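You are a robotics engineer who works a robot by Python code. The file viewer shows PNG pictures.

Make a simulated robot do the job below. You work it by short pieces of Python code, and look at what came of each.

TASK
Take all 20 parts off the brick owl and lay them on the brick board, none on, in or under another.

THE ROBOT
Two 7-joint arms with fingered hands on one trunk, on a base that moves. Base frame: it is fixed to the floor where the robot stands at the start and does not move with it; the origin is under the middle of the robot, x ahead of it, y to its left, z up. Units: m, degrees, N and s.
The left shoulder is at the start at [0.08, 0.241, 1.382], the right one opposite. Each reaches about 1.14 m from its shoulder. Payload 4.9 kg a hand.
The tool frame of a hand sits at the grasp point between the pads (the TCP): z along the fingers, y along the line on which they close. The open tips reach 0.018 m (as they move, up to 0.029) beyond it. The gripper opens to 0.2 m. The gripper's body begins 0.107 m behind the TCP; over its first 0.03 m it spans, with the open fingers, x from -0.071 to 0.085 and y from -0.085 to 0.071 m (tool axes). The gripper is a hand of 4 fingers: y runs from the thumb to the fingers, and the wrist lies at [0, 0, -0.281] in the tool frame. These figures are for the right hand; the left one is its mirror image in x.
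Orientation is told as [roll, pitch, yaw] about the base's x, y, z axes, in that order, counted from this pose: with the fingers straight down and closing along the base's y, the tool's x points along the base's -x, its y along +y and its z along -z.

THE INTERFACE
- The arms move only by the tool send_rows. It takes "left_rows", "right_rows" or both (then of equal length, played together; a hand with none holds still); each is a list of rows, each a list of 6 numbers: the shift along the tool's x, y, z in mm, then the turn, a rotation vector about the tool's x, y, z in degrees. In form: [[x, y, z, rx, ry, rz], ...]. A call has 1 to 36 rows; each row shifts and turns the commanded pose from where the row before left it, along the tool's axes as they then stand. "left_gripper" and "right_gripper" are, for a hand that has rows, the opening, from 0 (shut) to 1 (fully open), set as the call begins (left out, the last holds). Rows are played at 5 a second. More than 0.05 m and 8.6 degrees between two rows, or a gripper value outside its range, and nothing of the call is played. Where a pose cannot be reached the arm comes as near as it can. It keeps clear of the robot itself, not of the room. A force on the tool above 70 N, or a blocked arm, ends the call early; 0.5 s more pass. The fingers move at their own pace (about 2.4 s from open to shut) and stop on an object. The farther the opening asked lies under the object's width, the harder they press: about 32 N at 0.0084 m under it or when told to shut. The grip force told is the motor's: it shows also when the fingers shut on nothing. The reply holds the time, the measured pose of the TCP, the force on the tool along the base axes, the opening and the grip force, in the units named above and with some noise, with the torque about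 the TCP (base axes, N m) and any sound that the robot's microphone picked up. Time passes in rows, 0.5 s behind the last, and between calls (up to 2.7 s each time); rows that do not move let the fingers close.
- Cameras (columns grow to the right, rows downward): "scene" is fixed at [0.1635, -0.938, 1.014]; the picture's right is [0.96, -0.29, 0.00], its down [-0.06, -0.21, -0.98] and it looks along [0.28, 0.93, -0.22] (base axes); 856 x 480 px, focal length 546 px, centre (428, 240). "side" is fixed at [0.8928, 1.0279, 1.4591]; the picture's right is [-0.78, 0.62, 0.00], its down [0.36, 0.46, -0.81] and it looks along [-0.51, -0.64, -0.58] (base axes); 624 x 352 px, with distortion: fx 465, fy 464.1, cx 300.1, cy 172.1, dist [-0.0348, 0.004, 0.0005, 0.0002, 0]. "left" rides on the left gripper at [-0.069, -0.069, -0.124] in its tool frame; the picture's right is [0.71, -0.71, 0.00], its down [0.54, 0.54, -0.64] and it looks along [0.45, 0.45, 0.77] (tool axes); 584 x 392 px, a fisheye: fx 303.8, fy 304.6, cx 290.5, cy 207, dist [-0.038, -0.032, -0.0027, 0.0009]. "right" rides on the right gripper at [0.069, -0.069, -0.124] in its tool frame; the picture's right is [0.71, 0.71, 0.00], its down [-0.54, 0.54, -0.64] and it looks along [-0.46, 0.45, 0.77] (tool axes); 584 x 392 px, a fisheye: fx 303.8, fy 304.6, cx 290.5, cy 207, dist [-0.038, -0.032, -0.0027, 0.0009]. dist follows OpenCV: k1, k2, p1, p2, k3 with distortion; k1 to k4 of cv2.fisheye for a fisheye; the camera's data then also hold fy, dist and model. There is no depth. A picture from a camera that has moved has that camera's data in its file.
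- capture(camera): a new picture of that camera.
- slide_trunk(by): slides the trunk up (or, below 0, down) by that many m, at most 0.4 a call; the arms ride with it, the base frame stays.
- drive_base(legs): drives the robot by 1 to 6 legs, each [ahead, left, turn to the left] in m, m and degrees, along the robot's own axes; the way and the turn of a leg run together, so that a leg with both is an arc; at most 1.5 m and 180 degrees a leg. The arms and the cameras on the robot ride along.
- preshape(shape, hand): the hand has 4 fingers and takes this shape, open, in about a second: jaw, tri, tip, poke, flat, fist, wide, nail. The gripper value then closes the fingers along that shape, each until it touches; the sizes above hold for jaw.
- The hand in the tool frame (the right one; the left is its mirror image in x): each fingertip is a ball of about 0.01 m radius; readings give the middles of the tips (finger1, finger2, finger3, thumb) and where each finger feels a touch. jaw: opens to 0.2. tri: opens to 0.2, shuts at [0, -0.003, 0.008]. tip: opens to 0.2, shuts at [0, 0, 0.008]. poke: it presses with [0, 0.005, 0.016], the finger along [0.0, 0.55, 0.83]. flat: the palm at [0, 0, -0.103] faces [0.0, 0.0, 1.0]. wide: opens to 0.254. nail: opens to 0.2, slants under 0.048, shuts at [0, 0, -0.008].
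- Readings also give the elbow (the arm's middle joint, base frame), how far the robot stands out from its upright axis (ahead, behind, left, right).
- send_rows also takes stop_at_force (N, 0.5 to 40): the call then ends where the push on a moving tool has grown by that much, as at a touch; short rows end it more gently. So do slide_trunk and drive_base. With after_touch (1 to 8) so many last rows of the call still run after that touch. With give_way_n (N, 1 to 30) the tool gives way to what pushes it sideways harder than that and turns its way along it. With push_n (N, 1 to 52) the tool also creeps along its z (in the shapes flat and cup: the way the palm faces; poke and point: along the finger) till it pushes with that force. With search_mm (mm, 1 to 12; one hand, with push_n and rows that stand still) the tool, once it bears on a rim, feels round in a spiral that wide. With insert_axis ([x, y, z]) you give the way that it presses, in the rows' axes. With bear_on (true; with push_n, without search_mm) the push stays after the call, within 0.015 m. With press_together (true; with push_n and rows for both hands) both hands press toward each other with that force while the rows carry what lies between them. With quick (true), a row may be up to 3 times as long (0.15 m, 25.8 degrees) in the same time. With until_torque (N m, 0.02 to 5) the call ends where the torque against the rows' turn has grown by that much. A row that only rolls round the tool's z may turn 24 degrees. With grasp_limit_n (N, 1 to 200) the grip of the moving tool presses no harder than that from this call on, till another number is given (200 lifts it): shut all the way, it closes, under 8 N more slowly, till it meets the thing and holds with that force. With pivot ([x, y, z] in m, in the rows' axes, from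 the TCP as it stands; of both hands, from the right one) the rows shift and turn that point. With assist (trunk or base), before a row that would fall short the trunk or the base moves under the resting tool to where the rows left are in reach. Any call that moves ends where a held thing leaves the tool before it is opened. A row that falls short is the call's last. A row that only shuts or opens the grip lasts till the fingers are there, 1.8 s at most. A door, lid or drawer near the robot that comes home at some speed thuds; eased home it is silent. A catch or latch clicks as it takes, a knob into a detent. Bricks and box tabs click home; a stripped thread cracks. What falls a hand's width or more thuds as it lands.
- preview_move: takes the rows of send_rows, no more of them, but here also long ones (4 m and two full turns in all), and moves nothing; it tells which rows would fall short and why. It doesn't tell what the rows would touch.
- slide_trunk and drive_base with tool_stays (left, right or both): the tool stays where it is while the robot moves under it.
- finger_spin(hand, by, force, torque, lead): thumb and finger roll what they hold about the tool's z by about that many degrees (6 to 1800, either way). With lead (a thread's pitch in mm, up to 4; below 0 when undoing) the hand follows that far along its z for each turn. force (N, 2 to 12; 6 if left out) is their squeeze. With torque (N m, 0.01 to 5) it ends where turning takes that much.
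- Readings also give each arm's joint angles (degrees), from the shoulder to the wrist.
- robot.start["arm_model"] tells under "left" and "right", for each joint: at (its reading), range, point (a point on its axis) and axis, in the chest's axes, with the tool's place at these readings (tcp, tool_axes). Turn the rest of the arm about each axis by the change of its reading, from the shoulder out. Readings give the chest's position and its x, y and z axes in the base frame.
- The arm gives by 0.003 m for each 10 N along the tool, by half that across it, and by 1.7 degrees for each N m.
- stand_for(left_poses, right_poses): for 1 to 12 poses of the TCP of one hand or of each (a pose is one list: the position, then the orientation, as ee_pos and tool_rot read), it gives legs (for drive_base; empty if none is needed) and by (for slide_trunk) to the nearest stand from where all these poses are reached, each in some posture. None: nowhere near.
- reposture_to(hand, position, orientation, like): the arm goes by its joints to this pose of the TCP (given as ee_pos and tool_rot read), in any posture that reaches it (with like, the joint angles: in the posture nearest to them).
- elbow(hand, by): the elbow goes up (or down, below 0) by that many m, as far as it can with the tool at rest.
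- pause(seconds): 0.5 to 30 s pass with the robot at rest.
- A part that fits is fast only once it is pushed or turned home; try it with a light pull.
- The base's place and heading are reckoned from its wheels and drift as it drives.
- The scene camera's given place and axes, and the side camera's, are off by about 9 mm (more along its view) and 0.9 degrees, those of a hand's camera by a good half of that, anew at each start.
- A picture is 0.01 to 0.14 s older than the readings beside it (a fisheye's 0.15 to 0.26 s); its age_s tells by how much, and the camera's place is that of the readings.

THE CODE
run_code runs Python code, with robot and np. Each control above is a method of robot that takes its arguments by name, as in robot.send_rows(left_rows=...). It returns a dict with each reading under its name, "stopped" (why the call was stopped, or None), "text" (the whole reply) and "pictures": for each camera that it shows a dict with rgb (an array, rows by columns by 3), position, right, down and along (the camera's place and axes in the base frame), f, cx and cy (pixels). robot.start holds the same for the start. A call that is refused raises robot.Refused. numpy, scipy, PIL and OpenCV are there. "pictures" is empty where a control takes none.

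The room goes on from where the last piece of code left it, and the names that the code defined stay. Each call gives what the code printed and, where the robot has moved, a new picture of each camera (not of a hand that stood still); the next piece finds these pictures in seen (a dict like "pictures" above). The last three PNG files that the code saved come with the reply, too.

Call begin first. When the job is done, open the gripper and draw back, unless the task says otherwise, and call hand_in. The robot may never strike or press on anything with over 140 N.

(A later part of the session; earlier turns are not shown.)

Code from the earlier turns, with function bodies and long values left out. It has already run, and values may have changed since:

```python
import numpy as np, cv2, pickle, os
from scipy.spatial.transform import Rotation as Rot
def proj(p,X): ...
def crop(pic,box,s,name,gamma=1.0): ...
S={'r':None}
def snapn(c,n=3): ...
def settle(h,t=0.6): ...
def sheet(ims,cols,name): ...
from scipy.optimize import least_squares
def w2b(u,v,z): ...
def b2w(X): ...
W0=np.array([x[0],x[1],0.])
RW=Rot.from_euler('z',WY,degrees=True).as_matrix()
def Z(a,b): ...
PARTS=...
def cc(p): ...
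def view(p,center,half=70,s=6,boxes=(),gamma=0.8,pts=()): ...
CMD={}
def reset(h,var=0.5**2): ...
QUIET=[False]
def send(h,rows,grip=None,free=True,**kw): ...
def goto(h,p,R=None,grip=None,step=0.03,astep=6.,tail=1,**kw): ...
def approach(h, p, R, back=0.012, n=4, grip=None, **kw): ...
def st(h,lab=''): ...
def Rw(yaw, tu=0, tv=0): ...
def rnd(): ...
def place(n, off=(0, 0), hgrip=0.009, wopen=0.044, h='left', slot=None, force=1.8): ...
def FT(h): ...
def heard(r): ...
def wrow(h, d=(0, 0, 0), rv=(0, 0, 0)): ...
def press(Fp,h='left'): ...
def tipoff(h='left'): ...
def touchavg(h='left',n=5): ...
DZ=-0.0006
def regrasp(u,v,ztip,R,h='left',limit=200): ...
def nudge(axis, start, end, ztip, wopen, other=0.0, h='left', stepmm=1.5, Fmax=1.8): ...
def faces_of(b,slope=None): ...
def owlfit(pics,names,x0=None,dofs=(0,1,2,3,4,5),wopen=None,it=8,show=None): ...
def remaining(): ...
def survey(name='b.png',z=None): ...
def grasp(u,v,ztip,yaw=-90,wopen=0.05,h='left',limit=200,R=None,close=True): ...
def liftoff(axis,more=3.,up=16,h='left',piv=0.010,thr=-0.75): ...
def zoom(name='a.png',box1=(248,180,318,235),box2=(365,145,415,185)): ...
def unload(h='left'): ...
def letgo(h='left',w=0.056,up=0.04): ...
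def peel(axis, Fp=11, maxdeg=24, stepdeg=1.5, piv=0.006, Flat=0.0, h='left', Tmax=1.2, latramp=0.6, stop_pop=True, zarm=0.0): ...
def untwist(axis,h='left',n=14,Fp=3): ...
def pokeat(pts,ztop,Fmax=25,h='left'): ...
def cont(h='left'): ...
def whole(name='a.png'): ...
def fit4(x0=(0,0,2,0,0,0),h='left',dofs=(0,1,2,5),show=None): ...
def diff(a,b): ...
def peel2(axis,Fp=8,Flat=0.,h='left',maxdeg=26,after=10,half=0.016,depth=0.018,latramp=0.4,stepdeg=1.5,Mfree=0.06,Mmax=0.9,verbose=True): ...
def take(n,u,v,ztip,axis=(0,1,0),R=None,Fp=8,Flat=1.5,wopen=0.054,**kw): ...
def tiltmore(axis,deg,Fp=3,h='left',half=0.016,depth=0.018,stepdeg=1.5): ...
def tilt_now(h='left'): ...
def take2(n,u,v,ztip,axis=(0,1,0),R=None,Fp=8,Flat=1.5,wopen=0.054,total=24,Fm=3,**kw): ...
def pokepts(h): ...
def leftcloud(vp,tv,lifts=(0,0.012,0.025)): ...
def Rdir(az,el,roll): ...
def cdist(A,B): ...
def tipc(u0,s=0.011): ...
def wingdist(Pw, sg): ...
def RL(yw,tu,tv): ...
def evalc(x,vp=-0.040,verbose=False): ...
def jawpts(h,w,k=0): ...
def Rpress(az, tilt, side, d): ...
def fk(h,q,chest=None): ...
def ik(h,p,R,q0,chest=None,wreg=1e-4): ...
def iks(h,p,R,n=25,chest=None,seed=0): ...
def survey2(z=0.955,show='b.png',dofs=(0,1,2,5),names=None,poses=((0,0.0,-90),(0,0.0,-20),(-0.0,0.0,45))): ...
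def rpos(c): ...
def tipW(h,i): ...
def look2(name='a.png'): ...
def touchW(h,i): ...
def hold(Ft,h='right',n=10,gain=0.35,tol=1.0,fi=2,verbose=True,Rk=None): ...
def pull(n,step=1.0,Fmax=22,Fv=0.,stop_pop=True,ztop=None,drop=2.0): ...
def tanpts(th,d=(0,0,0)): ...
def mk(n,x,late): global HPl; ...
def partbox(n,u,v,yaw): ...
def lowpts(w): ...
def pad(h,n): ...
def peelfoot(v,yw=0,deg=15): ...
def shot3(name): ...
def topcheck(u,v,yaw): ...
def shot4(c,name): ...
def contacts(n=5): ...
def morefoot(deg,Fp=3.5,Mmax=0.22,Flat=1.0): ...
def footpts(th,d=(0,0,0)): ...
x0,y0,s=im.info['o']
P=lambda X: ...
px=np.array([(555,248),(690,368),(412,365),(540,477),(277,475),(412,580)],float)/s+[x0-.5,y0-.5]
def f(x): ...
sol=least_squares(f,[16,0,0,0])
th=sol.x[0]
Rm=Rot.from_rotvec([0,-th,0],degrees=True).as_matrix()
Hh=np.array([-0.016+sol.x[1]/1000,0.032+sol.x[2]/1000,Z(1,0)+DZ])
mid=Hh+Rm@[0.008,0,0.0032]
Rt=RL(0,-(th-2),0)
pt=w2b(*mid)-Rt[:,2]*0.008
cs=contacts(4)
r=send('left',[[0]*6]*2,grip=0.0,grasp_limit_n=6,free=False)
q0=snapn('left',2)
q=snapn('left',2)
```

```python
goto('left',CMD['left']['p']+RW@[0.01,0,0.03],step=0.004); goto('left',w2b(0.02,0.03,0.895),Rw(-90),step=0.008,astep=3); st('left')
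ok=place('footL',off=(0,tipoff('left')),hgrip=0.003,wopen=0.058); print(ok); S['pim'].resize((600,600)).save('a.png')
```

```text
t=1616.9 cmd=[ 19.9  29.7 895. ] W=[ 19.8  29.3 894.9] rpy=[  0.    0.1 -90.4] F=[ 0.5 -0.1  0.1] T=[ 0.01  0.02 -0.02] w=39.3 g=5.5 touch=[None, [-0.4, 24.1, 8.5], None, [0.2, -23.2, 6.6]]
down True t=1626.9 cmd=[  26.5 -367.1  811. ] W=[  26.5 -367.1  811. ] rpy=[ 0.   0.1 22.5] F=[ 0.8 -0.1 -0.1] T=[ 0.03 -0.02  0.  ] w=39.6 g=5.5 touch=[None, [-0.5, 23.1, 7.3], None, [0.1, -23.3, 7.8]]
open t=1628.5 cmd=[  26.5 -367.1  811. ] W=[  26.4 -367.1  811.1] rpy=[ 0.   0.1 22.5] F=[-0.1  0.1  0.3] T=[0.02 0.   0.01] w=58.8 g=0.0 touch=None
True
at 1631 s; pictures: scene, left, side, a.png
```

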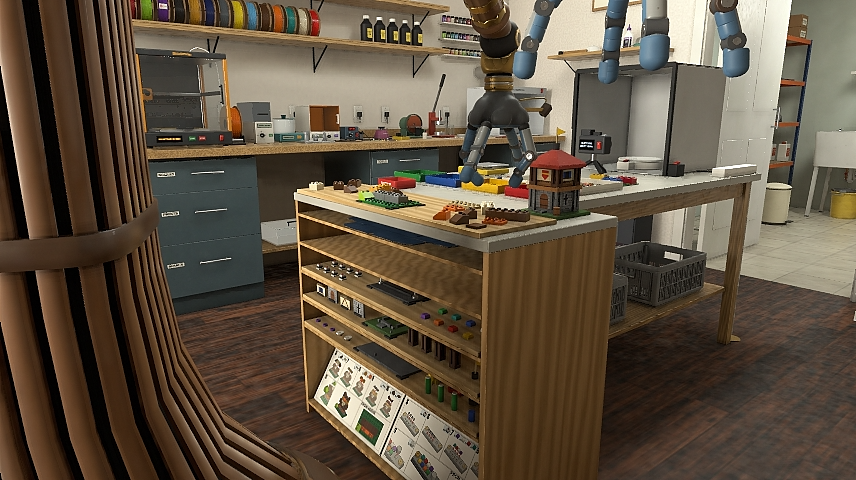

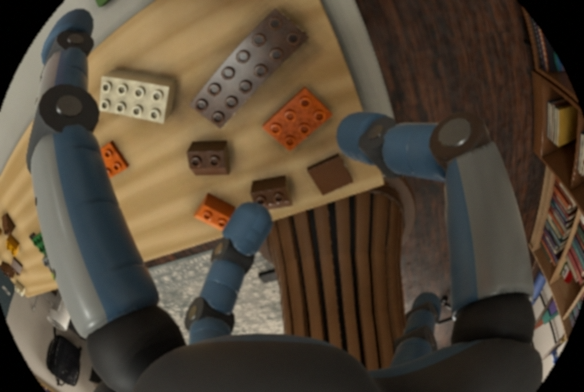

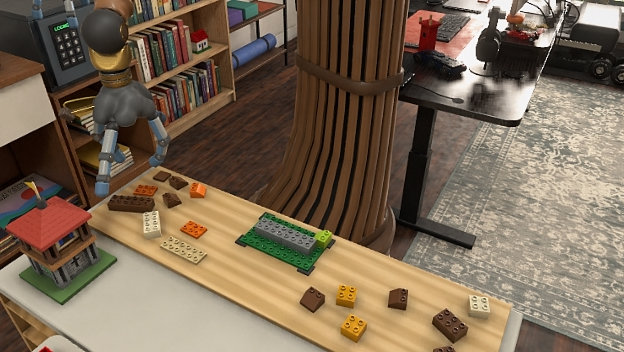

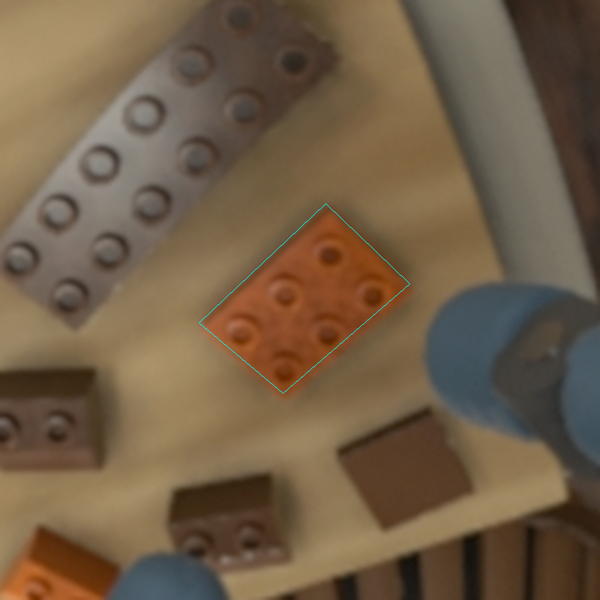

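```python
goto('left',np.r_[CMD['left']['p'][:2],0.895],step=0.03); send('left',[[0]*6]*3,grip=0.6)
x=survey2(z=0.89,show=None,poses=((0,0,0),(0,0.0,-90)))
OFF=np.array([-0.0006,0.0020])
def lowgrasp(u,v,R=None,w1=0.052,w2=0.035,z=0.8155):
    if not grasp(u,v,z-DZ,R=R,wopen=w1,close=False): return False
    send('left',[[0]*6]*3,grip=w2/0.2,grasp_limit_n=200,free=False); st('left','near')
    QUIET[0]=True; r=send('left',[[0,0,0.7,0,0,0]]*10,stop_at_force=2.5); QUIET[0]=False; st('left','down '+str(bool(r['stopped'])))
    send('left',[wrow('left',(0,0,-0.8))]+[[0]*6]*2,free=False)
    send('left',[[0]*6]*3,grip=0.0,grasp_limit_n=200,free=False); st('left','shut'); print(contacts(3),tipW('left',1),tipW('left',3)); return True
lowgrasp(OFF[0],-0.032+OFF[1])
```

```text
owl [-1.41 -0.12 -0.04  0.    0.    0.2 ]
at t=1648.8 cmd=[ -0.6 -29.9 822.7] W=[ -0.4 -29.5 822.7] rpy=[ -0.1   0.1 -89.8] F=[0.6 0.6 0. ] T=[ 0.03 -0.    0.  ] w=52.7 g=0.1 touch=None
near t=1650.2 cmd=[ -0.6 -29.9 822.7] W=[ -0.4 -29.6 822.8] rpy=[ -0.    0.1 -89.8] F=[ 0.1  0.1 -0.2] T=[-0.01  0.01  0.02] w=33.7 g=0.1 touch=None
down False t=1652.4 cmd=[ -0.6 -29.9 815.7] W=[  0.4 -29.5 821.7] rpy=[  0.2   0.2 -89.8] F=[1.2 1.9 5.6] T=[-0.1   0.09 -0.03] w=35.3 g=0.0 touch=[None, [-0.3, 24.7, 19.1], None, [-0.4, -28.8, 18.6]]
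  EXTRA: ['heard: pop']
shut t=1654.2 cmd=[ -0.6 -29.9 814.9] W=[  0.8 -30.1 818.4] rpy=[ -0.2   0.9 -90.5] F=[1.  0.3 6. ] T=[ 1.57  0.29 -0.89] w=26.9 g=32.0 touch=None
[ 14.  -30.3 811.  -17.5 -31.4 812.9] [ 0.0177 -0.0302  0.8108] [-0.0199 -0.03    0.8115]
at 1656 s; pictures: scene, left, side
```

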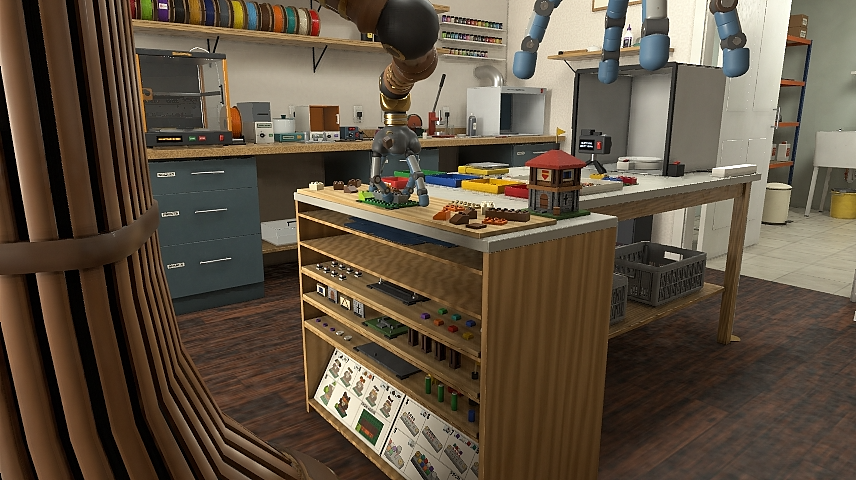

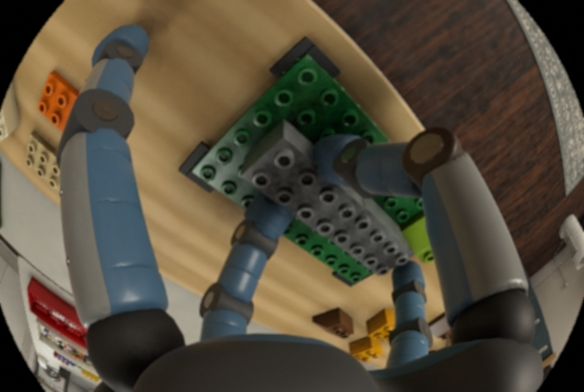

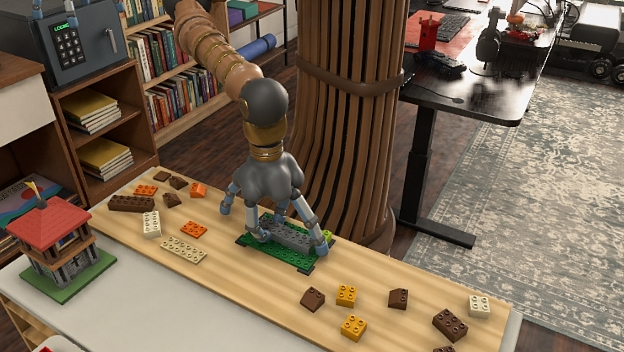

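```python
settle('left',0.6); st('left'); print(np.round(np.array(S['r']['left_fingertips'])*1000,1)); print([touchW('left',i) for i in range(4)]); print([np.round(tipW('left',i)*1000,1) for i in range(4)])
whole('b.png')
```

```text
t=1656.3 cmd=[ -0.6 -29.9 814.9] W=[  0.2 -30.6 817.3] rpy=[  0.2   0.  -90. ] F=[4.1 0.7 7.5] T=[ 0.07 -0.23  0.  ] w=26.4 g=32.4 touch=None
[[-115.9    0.4    6.2]
 [   0.4   17.5    6.6]
 [ 116.6   -0.1    6.5]
 [   0.6  -20.1    5.7]]
[None, None, None, None]
[array([   0.6, -146.5,  811. ]), array([ 17.7, -30.2, 810.8]), array([  0.1,  86. , 810.9]), array([-19.9, -30. , 811.5])]
at 1656 s; pictures: scene, side, b.png
```

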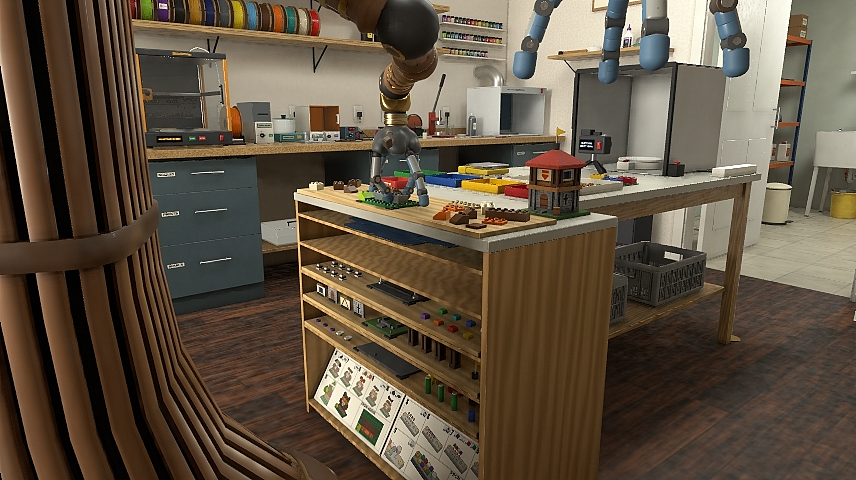

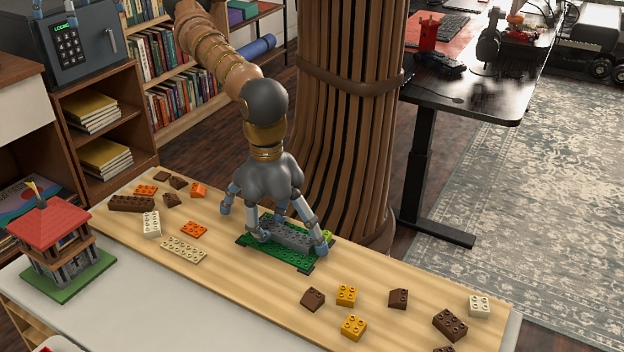

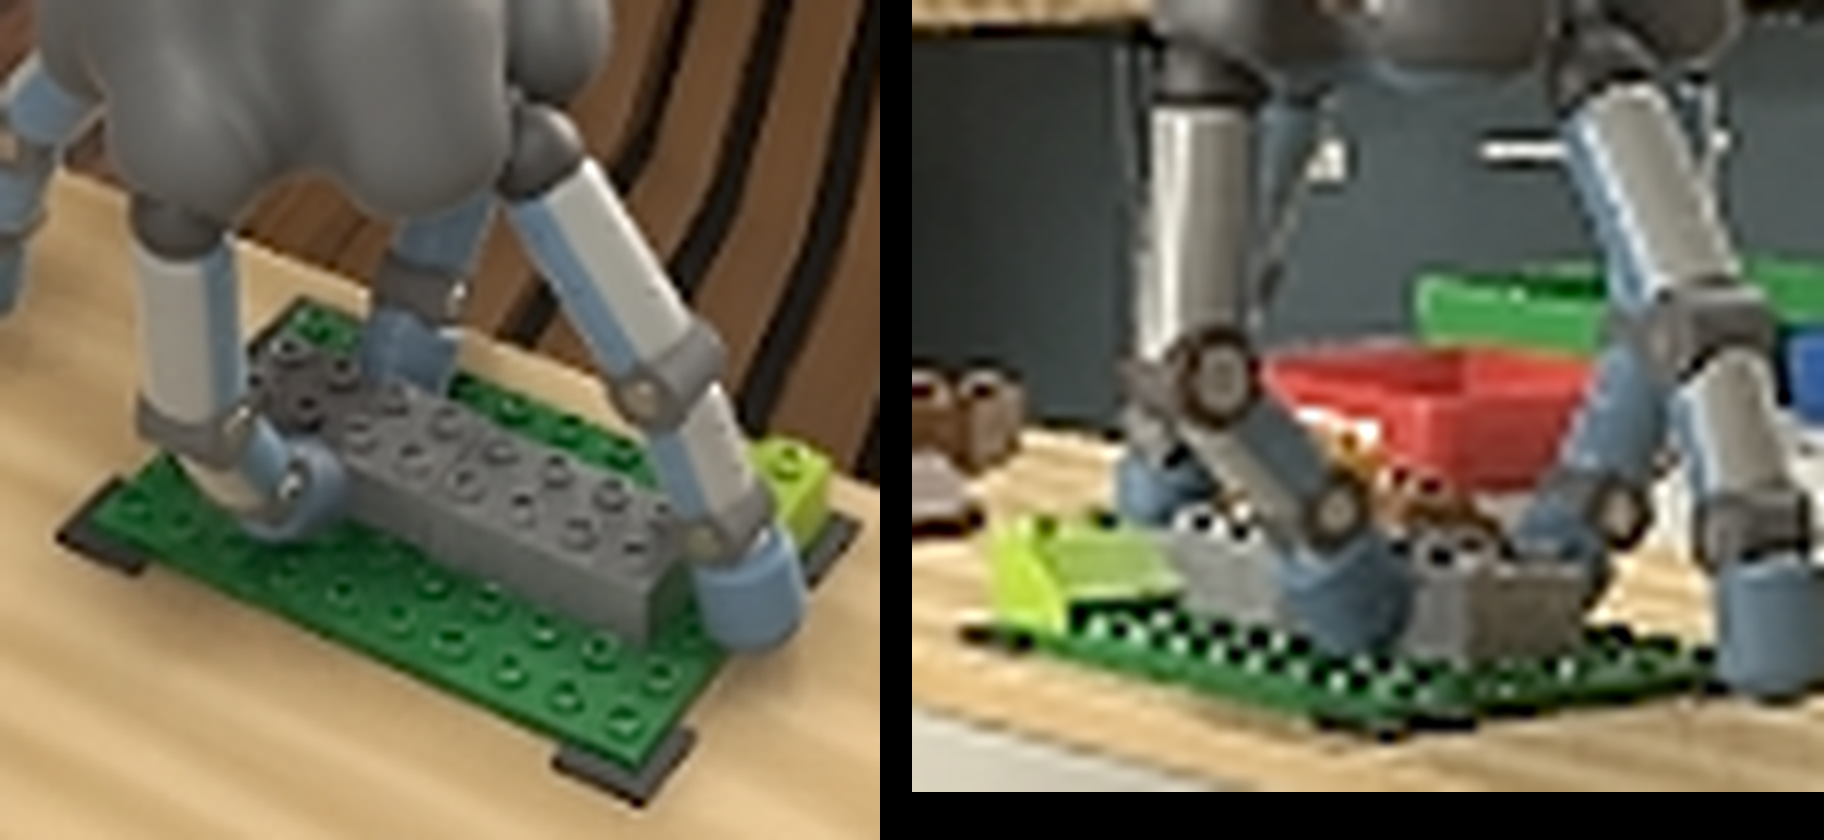

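```python
r=send('left',[[0]*6]*3,grip=0.0,grasp_limit_n=15,free=False); st('left',str(heard(r)))
for i in range(3):
    settle('left',0.6); print(S['r']['left_grip_width'],np.round(FT('left')[0],1),np.round(np.array(S['r']['left_fingertips'])[[1,3]]*1000,1).ravel(),[touchW('left',i) for i in range(4)])
q=snapn('left',3); s2=snapn('scene',4); s1=snapn('side',4)
sheet([view(q,w2b(0,-0.03,0.81),70,5),crop(s2,(362,175,432,215),12,None)],2,'d3.png')
```

```text
[] t=1657.4 cmd=[ -0.6 -29.9 814.9] W=[  0.5 -30.3 819.2] rpy=[  0.3   0.1 -90. ] F=[3.4 1.3 8.8] T=[ 0.08 -0.17 -0.02] w=25.4 g=15.7 touch=None
0.0257 [ 3.7  0.6 10.3] [  0.4  17.5   6.6  -0.3 -20.8   5.8] [None, None, None, None]
0.0257 [ 2.7  0.7 10.2] [  0.4  17.5   6.6  -0.3 -20.8   5.8] [None, None, None, None]
0.0257 [ 2.6  0.2 10.4] [  0.4  17.5   6.6  -0.3 -20.8   5.8] [None, None, None, None]
at 1659 s; pictures: scene, side, d3.png
```

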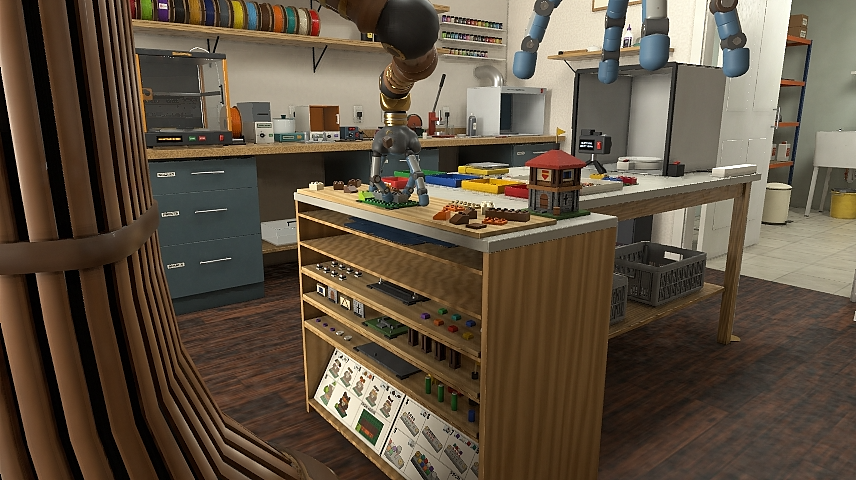

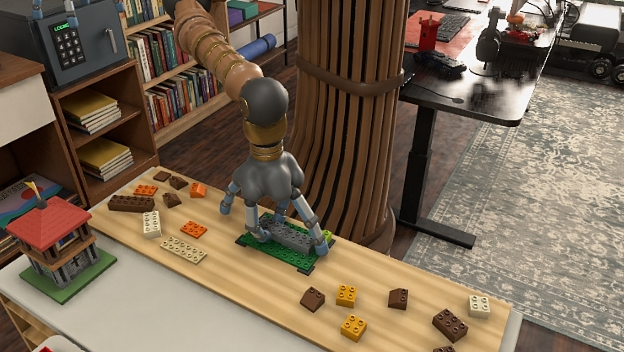

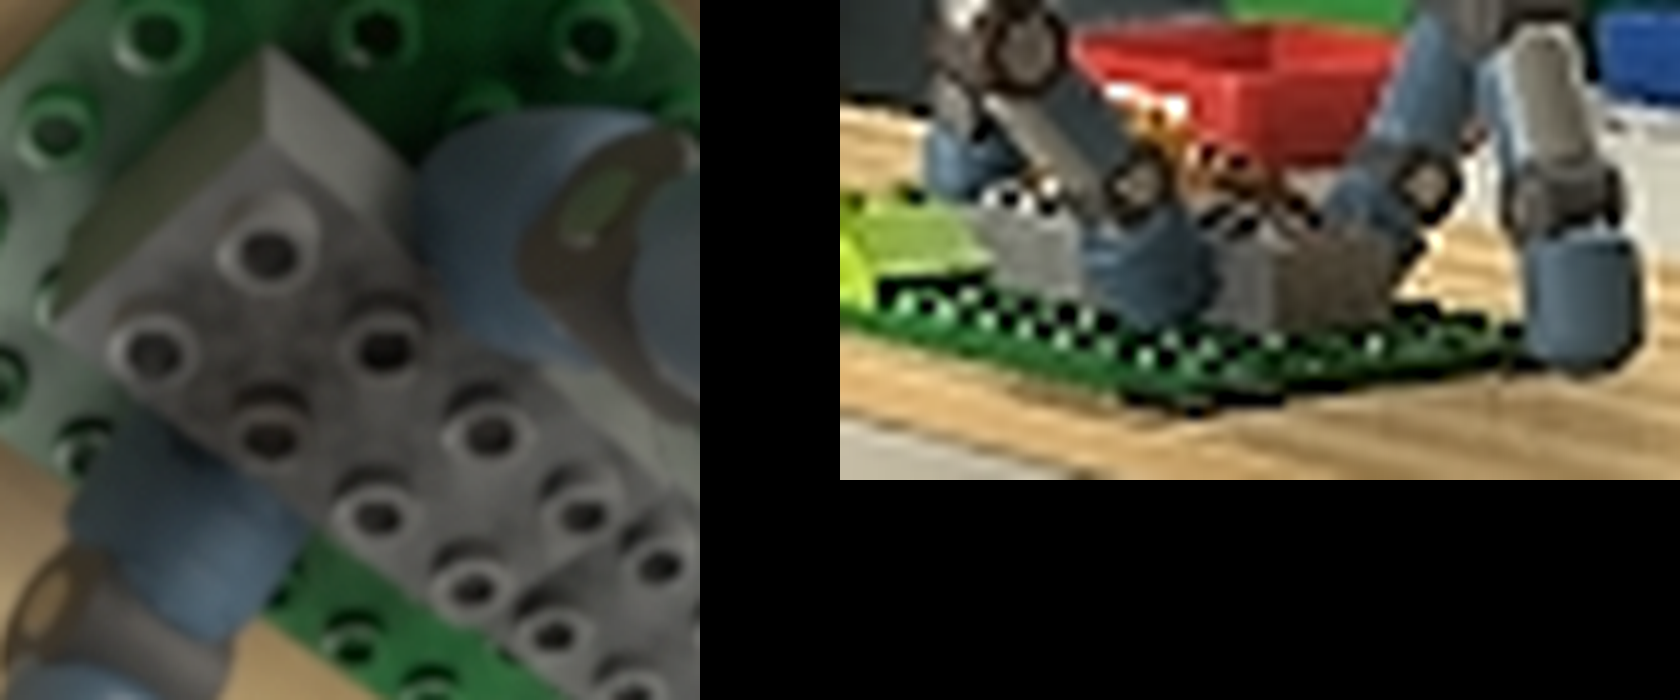

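```python
QUIET[0]=True
r=send('left',[wrow('left',(0.3,0,1.0))]*3+[[0]*6]*2,free=False); st('left',str(heard(r)))
r=send('left',[[0]*6]*3,grip=0.040/0.2,free=False); st('left',str(heard(r))); print(np.round(np.array(S['r']['left_fingertips'])[[1,3]]*1000,1).ravel())
QUIET[0]=False
q=snapn('left',3); s2=snapn('scene',4)
sheet([view(q,w2b(0,-0.03,0.81),70,5),crop(s2,(362,175,432,215),12,None)],2,'d4.png')
```

```text
[] t=1660.2 cmd=[  0.3 -29.9 817.9] W=[  0.8 -30.7 819.7] rpy=[  0.1   0.  -89.9] F=[ 1.4 -0.2  7.7] T=[-0.03 -0.02 -0.02] w=25.1 g=15.2 touch=[None, [-0.3, 14.1, 7.4], None, [0.2, -18.3, 5.5]]
[] t=1662.3 cmd=[  0.3 -29.9 817.9] W=[  1.1 -30.4 819.4] rpy=[  0.    0.  -89.9] F=[ 0.2 -0.1  3.4] T=[ 0.    0.03 -0.03] w=40.9 g=0.0 touch=None
[ -0.1  30.1   8.2  -1.  -29.5   7.8]
at 1662 s; pictures: scene, left, side, d4.png
```

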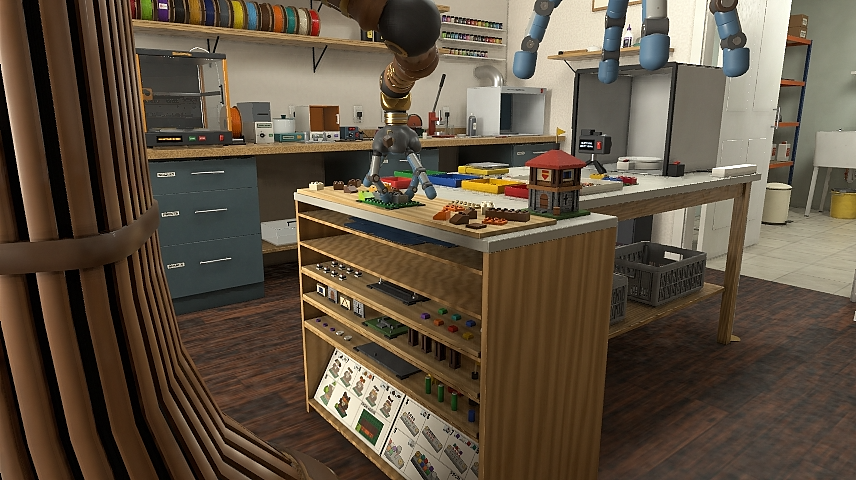

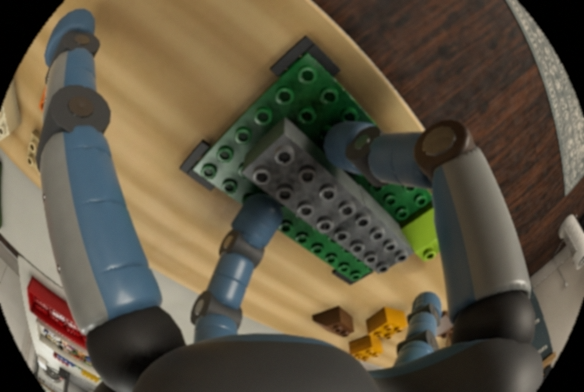

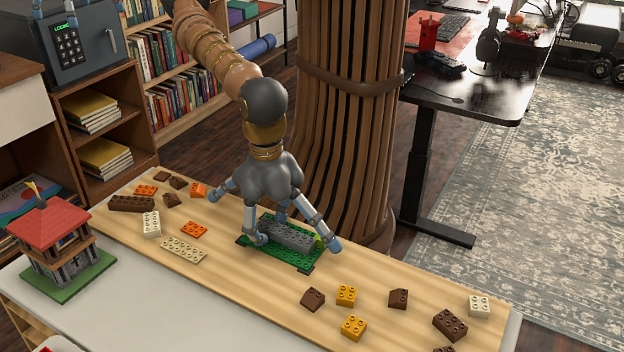

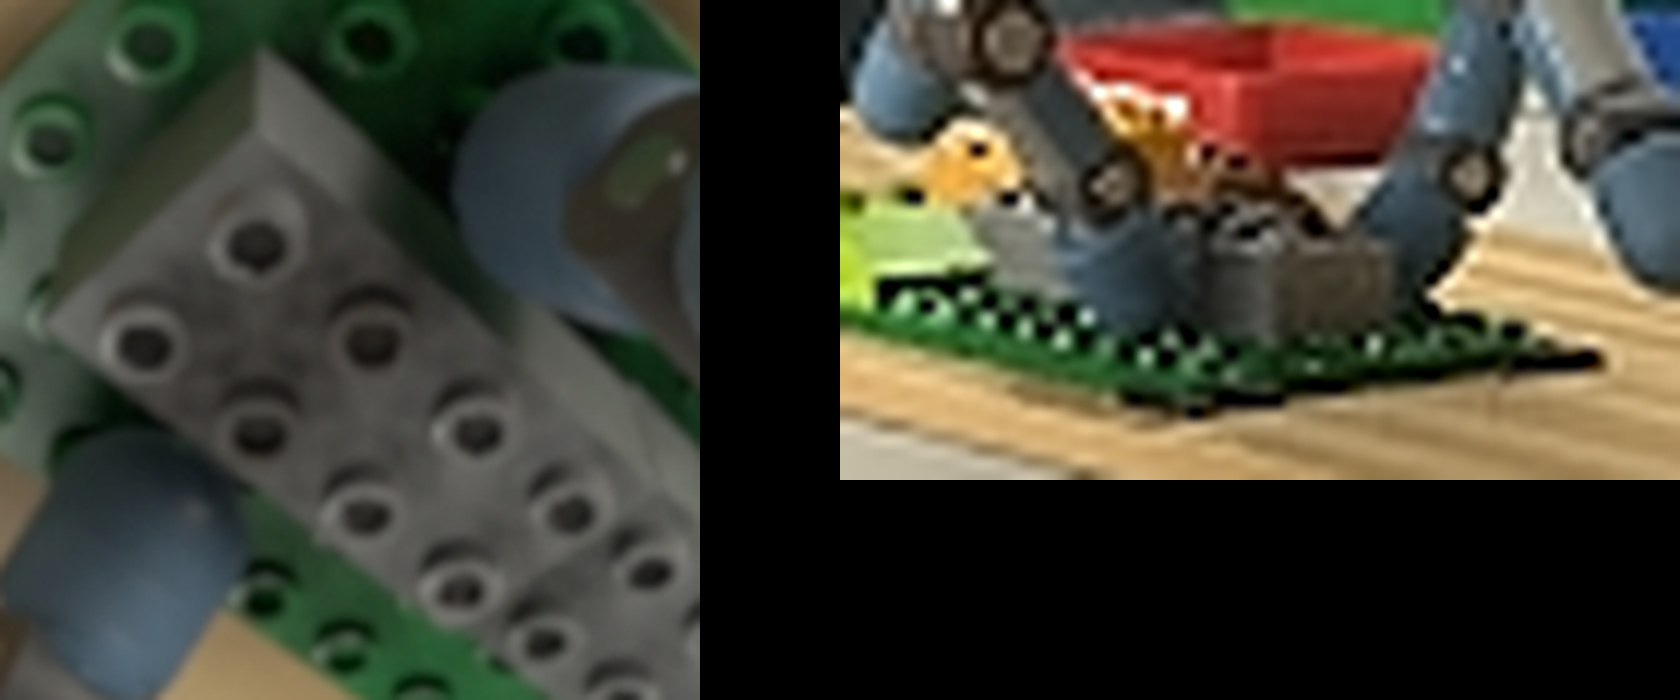

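```python
def lever(deg,axis=(0,1,0),arm=0.048,fulc=0.024,Fmin=3.,Fmax=19.,Flat=0.,margin=1.5,step=1.5,zp=0.016):
    ax=np.array(axis,float); lean=np.cross(ax,[0,0,1]); QUIET[0]=True; w0=S['r']['left_grip_width']; low=0; hi=0; res='end'
    for i in range(int(round(deg/step))):
        F,T=FT('left'); M=CMD['left']['R'].T@RW; ly=np.sign((M@lean)[1]); Tq=-T@ax
        fp=np.clip((Tq-0.026*(F@lean))/arm+margin,Fmin,Fmax)
        r=send('left',[wrow('left',lean*np.clip((F@lean-Flat)*0.2,-.7,.7)+ax*np.clip(F@ax*0.1,-.4,.4)+[0,0,np.clip((F[2]-fp)*0.28,-1.4,1.2)],ax*step)]+[[0]*6]*2,free=False,pivot=[0,float(ly*fulc*0.7),zp])
        F,T=FT('left'); Mx=-T@ax-F[2]*fulc-(F@lean)*0.018; hi=max(hi,Mx)
        print('  %.1f'%tilt_now(),np.round(F,1),'T %.2f M %.2f'%(-T@ax,Mx),'w %.1f'%(r['left_grip_width']*1000),'tips',np.round([tipW('left',1)[2]*1000,tipW('left',3)[2]*1000],1),touchW('left',1),touchW('left',3),heard(r),r['stopped'] or '')
        if r['stopped'] or r['left_grip_width']<w0-0.004 or Mx>0.6: res='abort'; break
        low=low+1 if (Mx<0.05 and hi>0.12) else 0
        if low>=2: res='free'; break
    QUIET[0]=False; return res
r=send('left',[wrow('left',(-0.8,0,0.6))]+[[0]*6]*2,free=False)
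r=send('left',[[0]*6]*4,grip=0.0,grasp_limit_n=200,free=False); st('left','shut'+str(heard(r))); print(tipW('left',1),tipW('left',3))
print(lever(12)); whole('b.png')
```

```text
EXTRA: ['heard: pop']
shut['heard: pop'] t=1664.9 cmd=[ -0.5 -29.9 818.5] W=[  0.1 -30.  820.3] rpy=[  0.    0.1 -89.9] F=[ 0.1 -0.3  4.1] T=[0.03 0.09 0.01] w=32.2 g=31.8 touch=None
[ 0.0187 -0.0294  0.8166] [-0.0192 -0.0294  0.8155]
  1.5 [-0.2 -1.1  4.1] T 0.18 M 0.09 w 32.2 tips [817.5 817.4] None None [] 
  3.0 [-0.2 -0.5  4.2] T -0.21 M -0.31 w 32.2 tips [816.8 817.5] None None [] 
  4.5 [-1.5  0.2  4.6] T -0.16 M -0.24 w 32.2 tips [817.  818.8] None None [] 
  6.0 [-1.3  0.2  1.5] T 0.13 M 0.12 w 31.7 tips [816.1 819. ] [ 16.2 -29.4 816.8] [-15.3 -30.7 818.1] [] 
  7.5 [-1.  -0.4  3.3] T -0.12 M -0.18 w 31.7 tips [814.7 818.9] None None [] 
  9.0 [0.2 0.6 4.2] T -0.48 M -0.58 w 31.5 tips [821.8 824.2] None None [] 
  10.5 [-1.4  0.2 12.4] T 0.20 M -0.07 w 26.1 tips [827.5 823.5] None None [] 
abort
at 1671 s; pictures: scene, left, side, b.png
```

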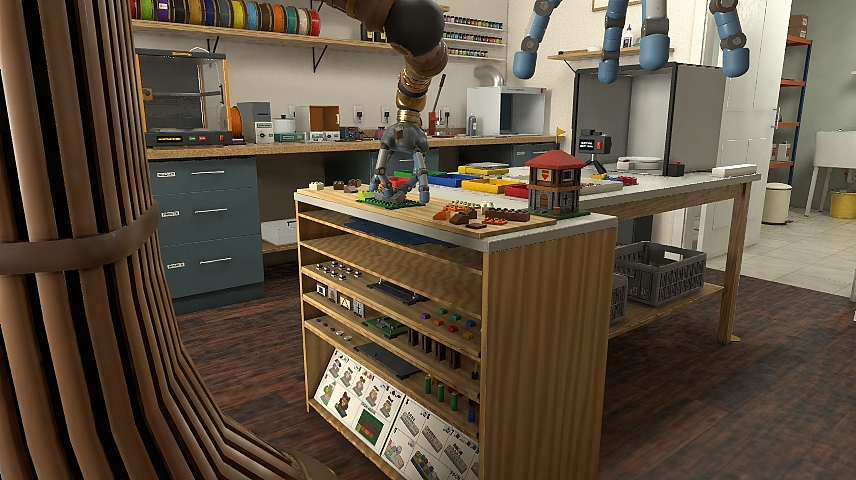

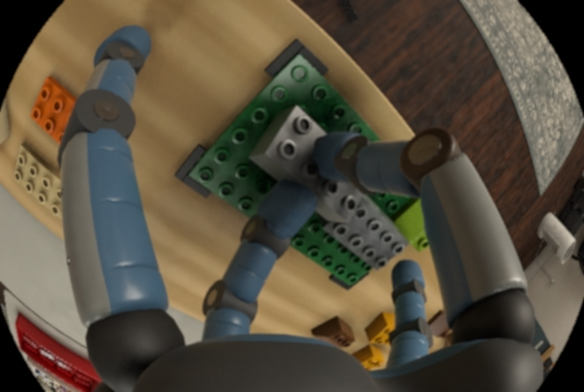

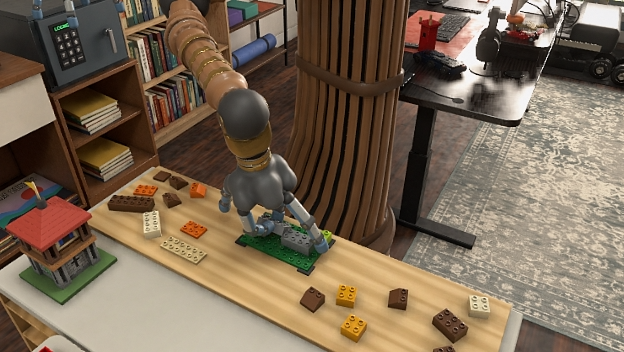

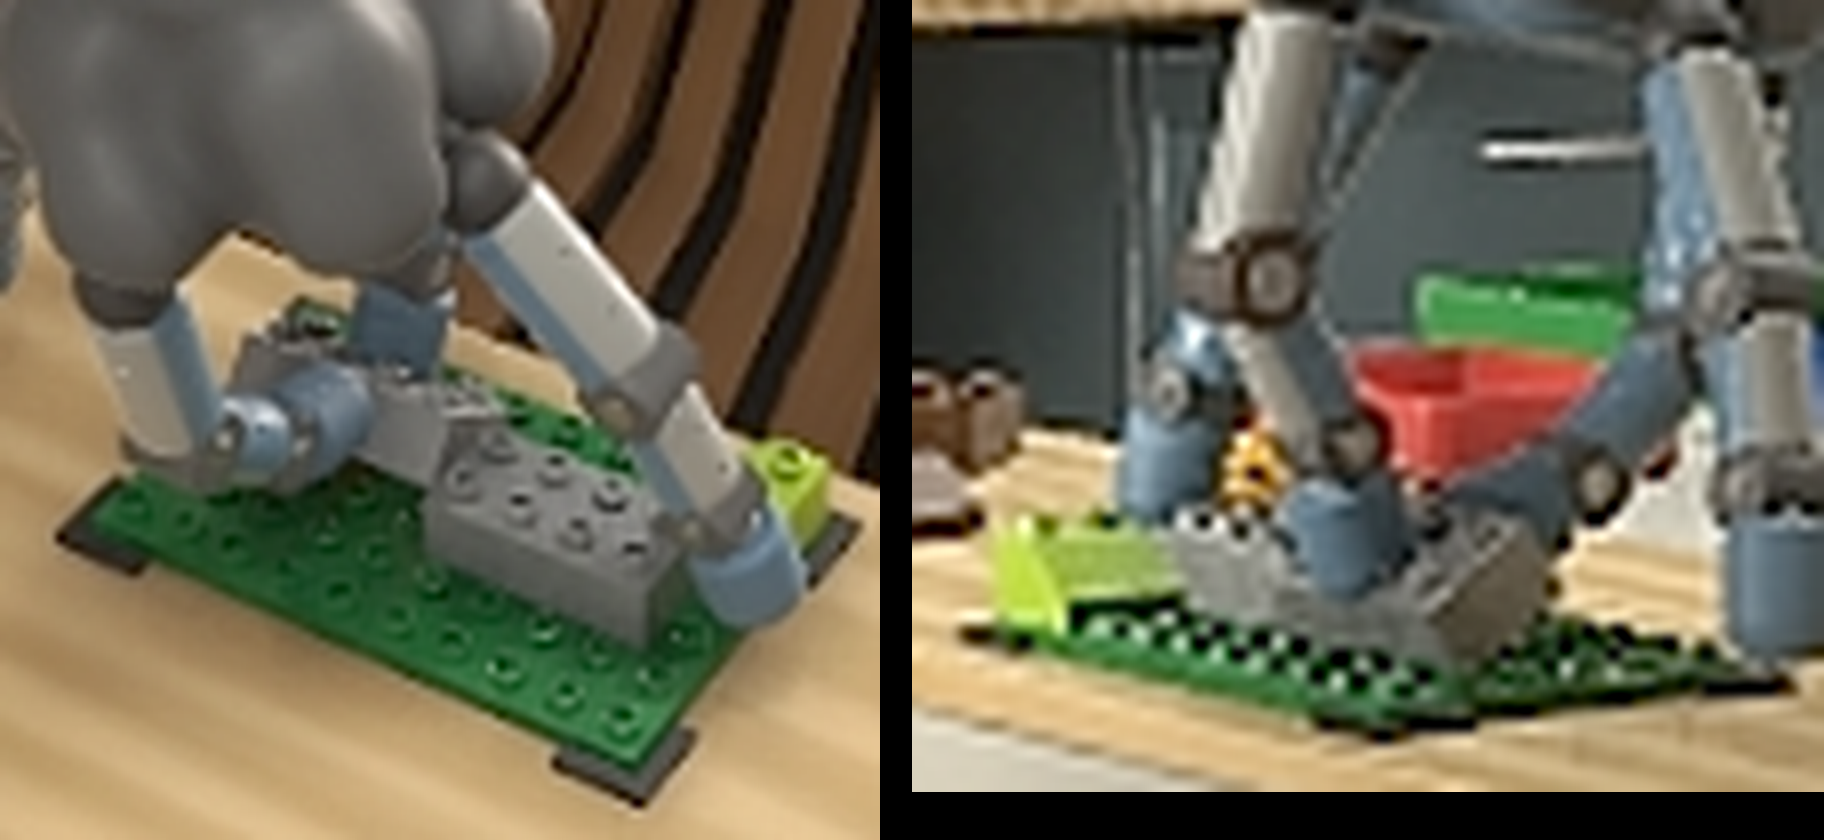

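```python
QUIET[0]=True
r=send('left',[[0]*6]*2,grip=0.0,grasp_limit_n=4,free=False); st('left',str(heard(r)))
r=send('left',[wrow('left',(0,0,1.2))]*3+[[0]*6]*2,free=False); st('left',str(heard(r)))
r=send('left',[[0]*6]*3,grip=0.050/0.2,free=False); st('left',str(heard(r))); QUIET[0]=False
reset('left'); goto('left',CMD['left']['p']+[0,0,0.025],step=0.006); goto('left',w2b(0,-0.03,0.875),Rw(-90),step=0.012); settle('left',0.6)
q=snapn('left',3); s2=snapn('scene',4); s1=snapn('side',4)
sheet([view(q,w2b(0,-0.03,0.81),70,4.3,[PARTS['greyR']]),crop(s2,(362,175,432,215),9,None),crop(s1,(240,200,320,264),8,None)],3,'d5.png')
```

```text
[] t=1671.9 cmd=[  1.9 -30.1 821.5] W=[  1.8 -30.  826.8] rpy=[-11.    0.1 -90. ] F=[-2.1  0.3 13.4] T=[ 0.03 -0.17 -0.01] w=24.2 g=5.7 touch=None
[] t=1673.4 cmd=[  1.9 -30.1 825.1] W=[  3.4 -30.4 830.4] rpy=[-10.8   0.  -89.9] F=[ 0.  -0.7 10.3] T=[-0.04  0.26  0.06] w=22.3 g=3.7 touch=None
[] t=1676.0 cmd=[  1.9 -30.1 825.1] W=[  2.3 -31.2 831.1] rpy=[-11.1   0.  -89.8] F=[0.  0.4 0.7] T=[ 0.02  0.   -0.01] w=49.9 g=0.1 touch=None
  off by [-1.5  1.1 -5.1]
at 1679 s; pictures: scene, left, side, d5.png
```

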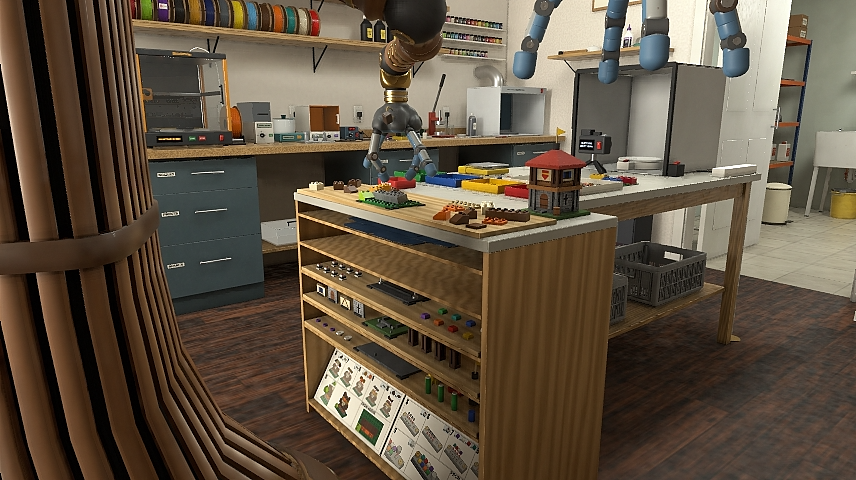

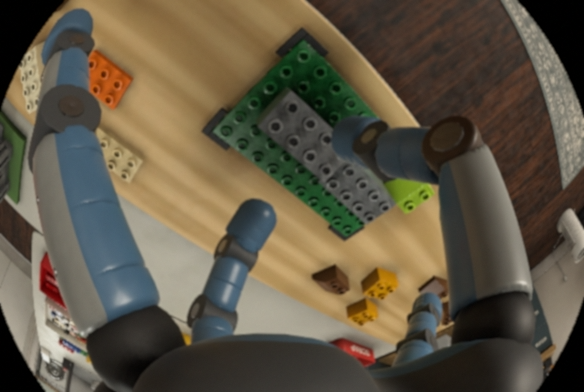

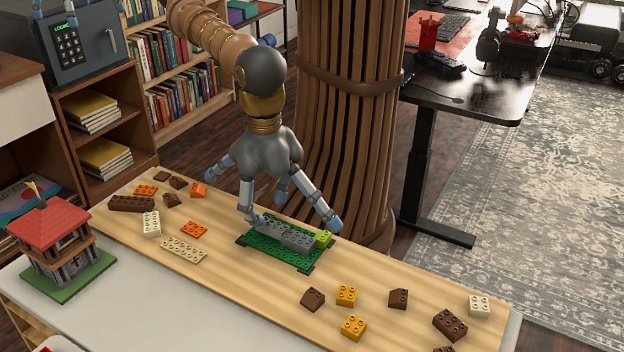

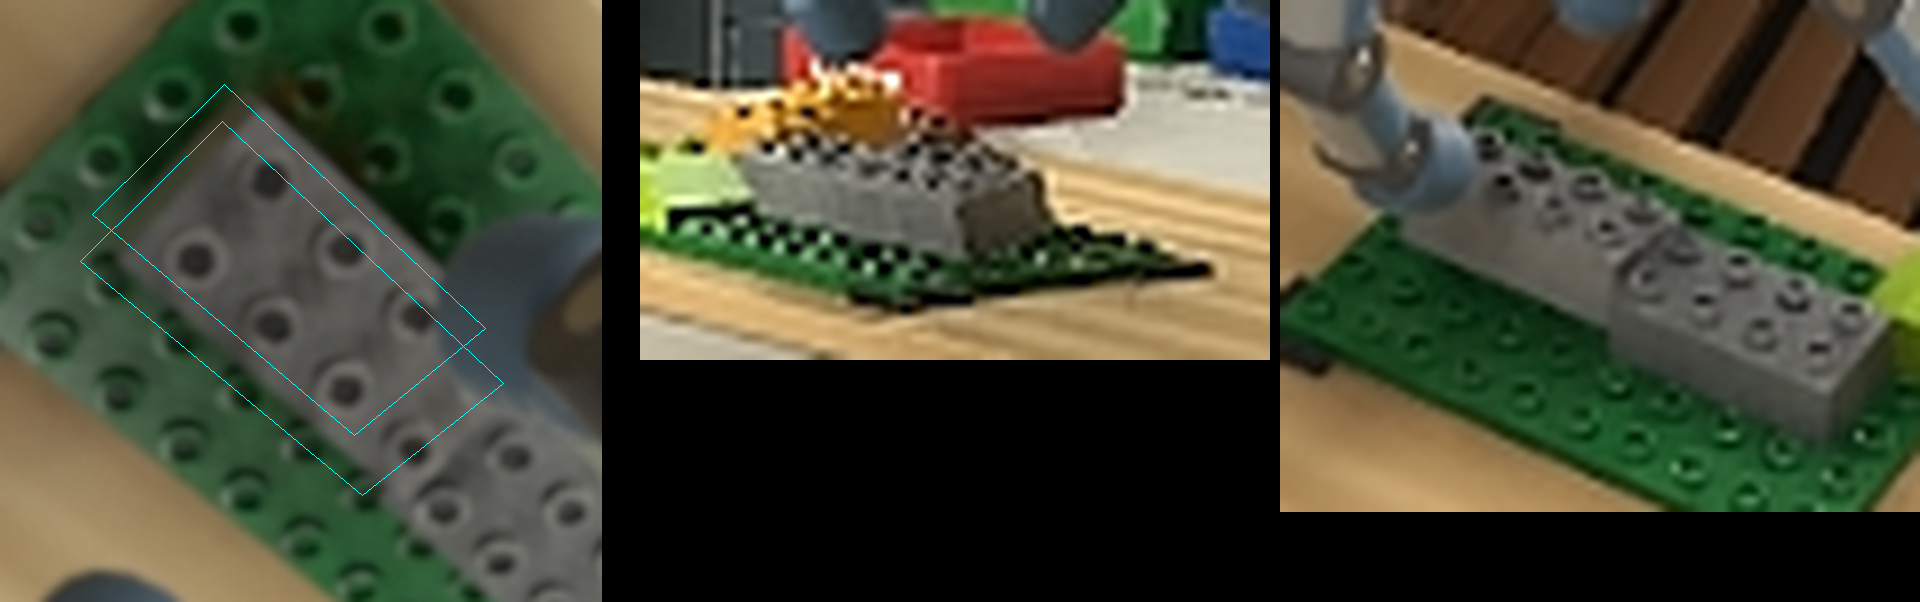

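```python
goto('left',w2b(0,-0.03,0.872),Rw(-20),step=0.012,astep=7); send('left',[[0]*6]*2,grip=0.5); settle('left',0.6); qa=snapn('left',3)
goto('left',w2b(0,-0.03,0.872),Rw(-90),step=0.012,astep=7); settle('left',0.6); qb=snapn('left',3)
ia=view(qa,w2b(0,-0.02,0.82),80,5); ib=view(qb,w2b(0,-0.02,0.82),80,5); print(ia.info,ib.info)
sheet([ia,ib],2,'d6.png')
```

```text
{'o': (210, 72, 5)} {'o': (228, 71, 5)}
at 1687 s; pictures: scene, left, side, d6.png
```

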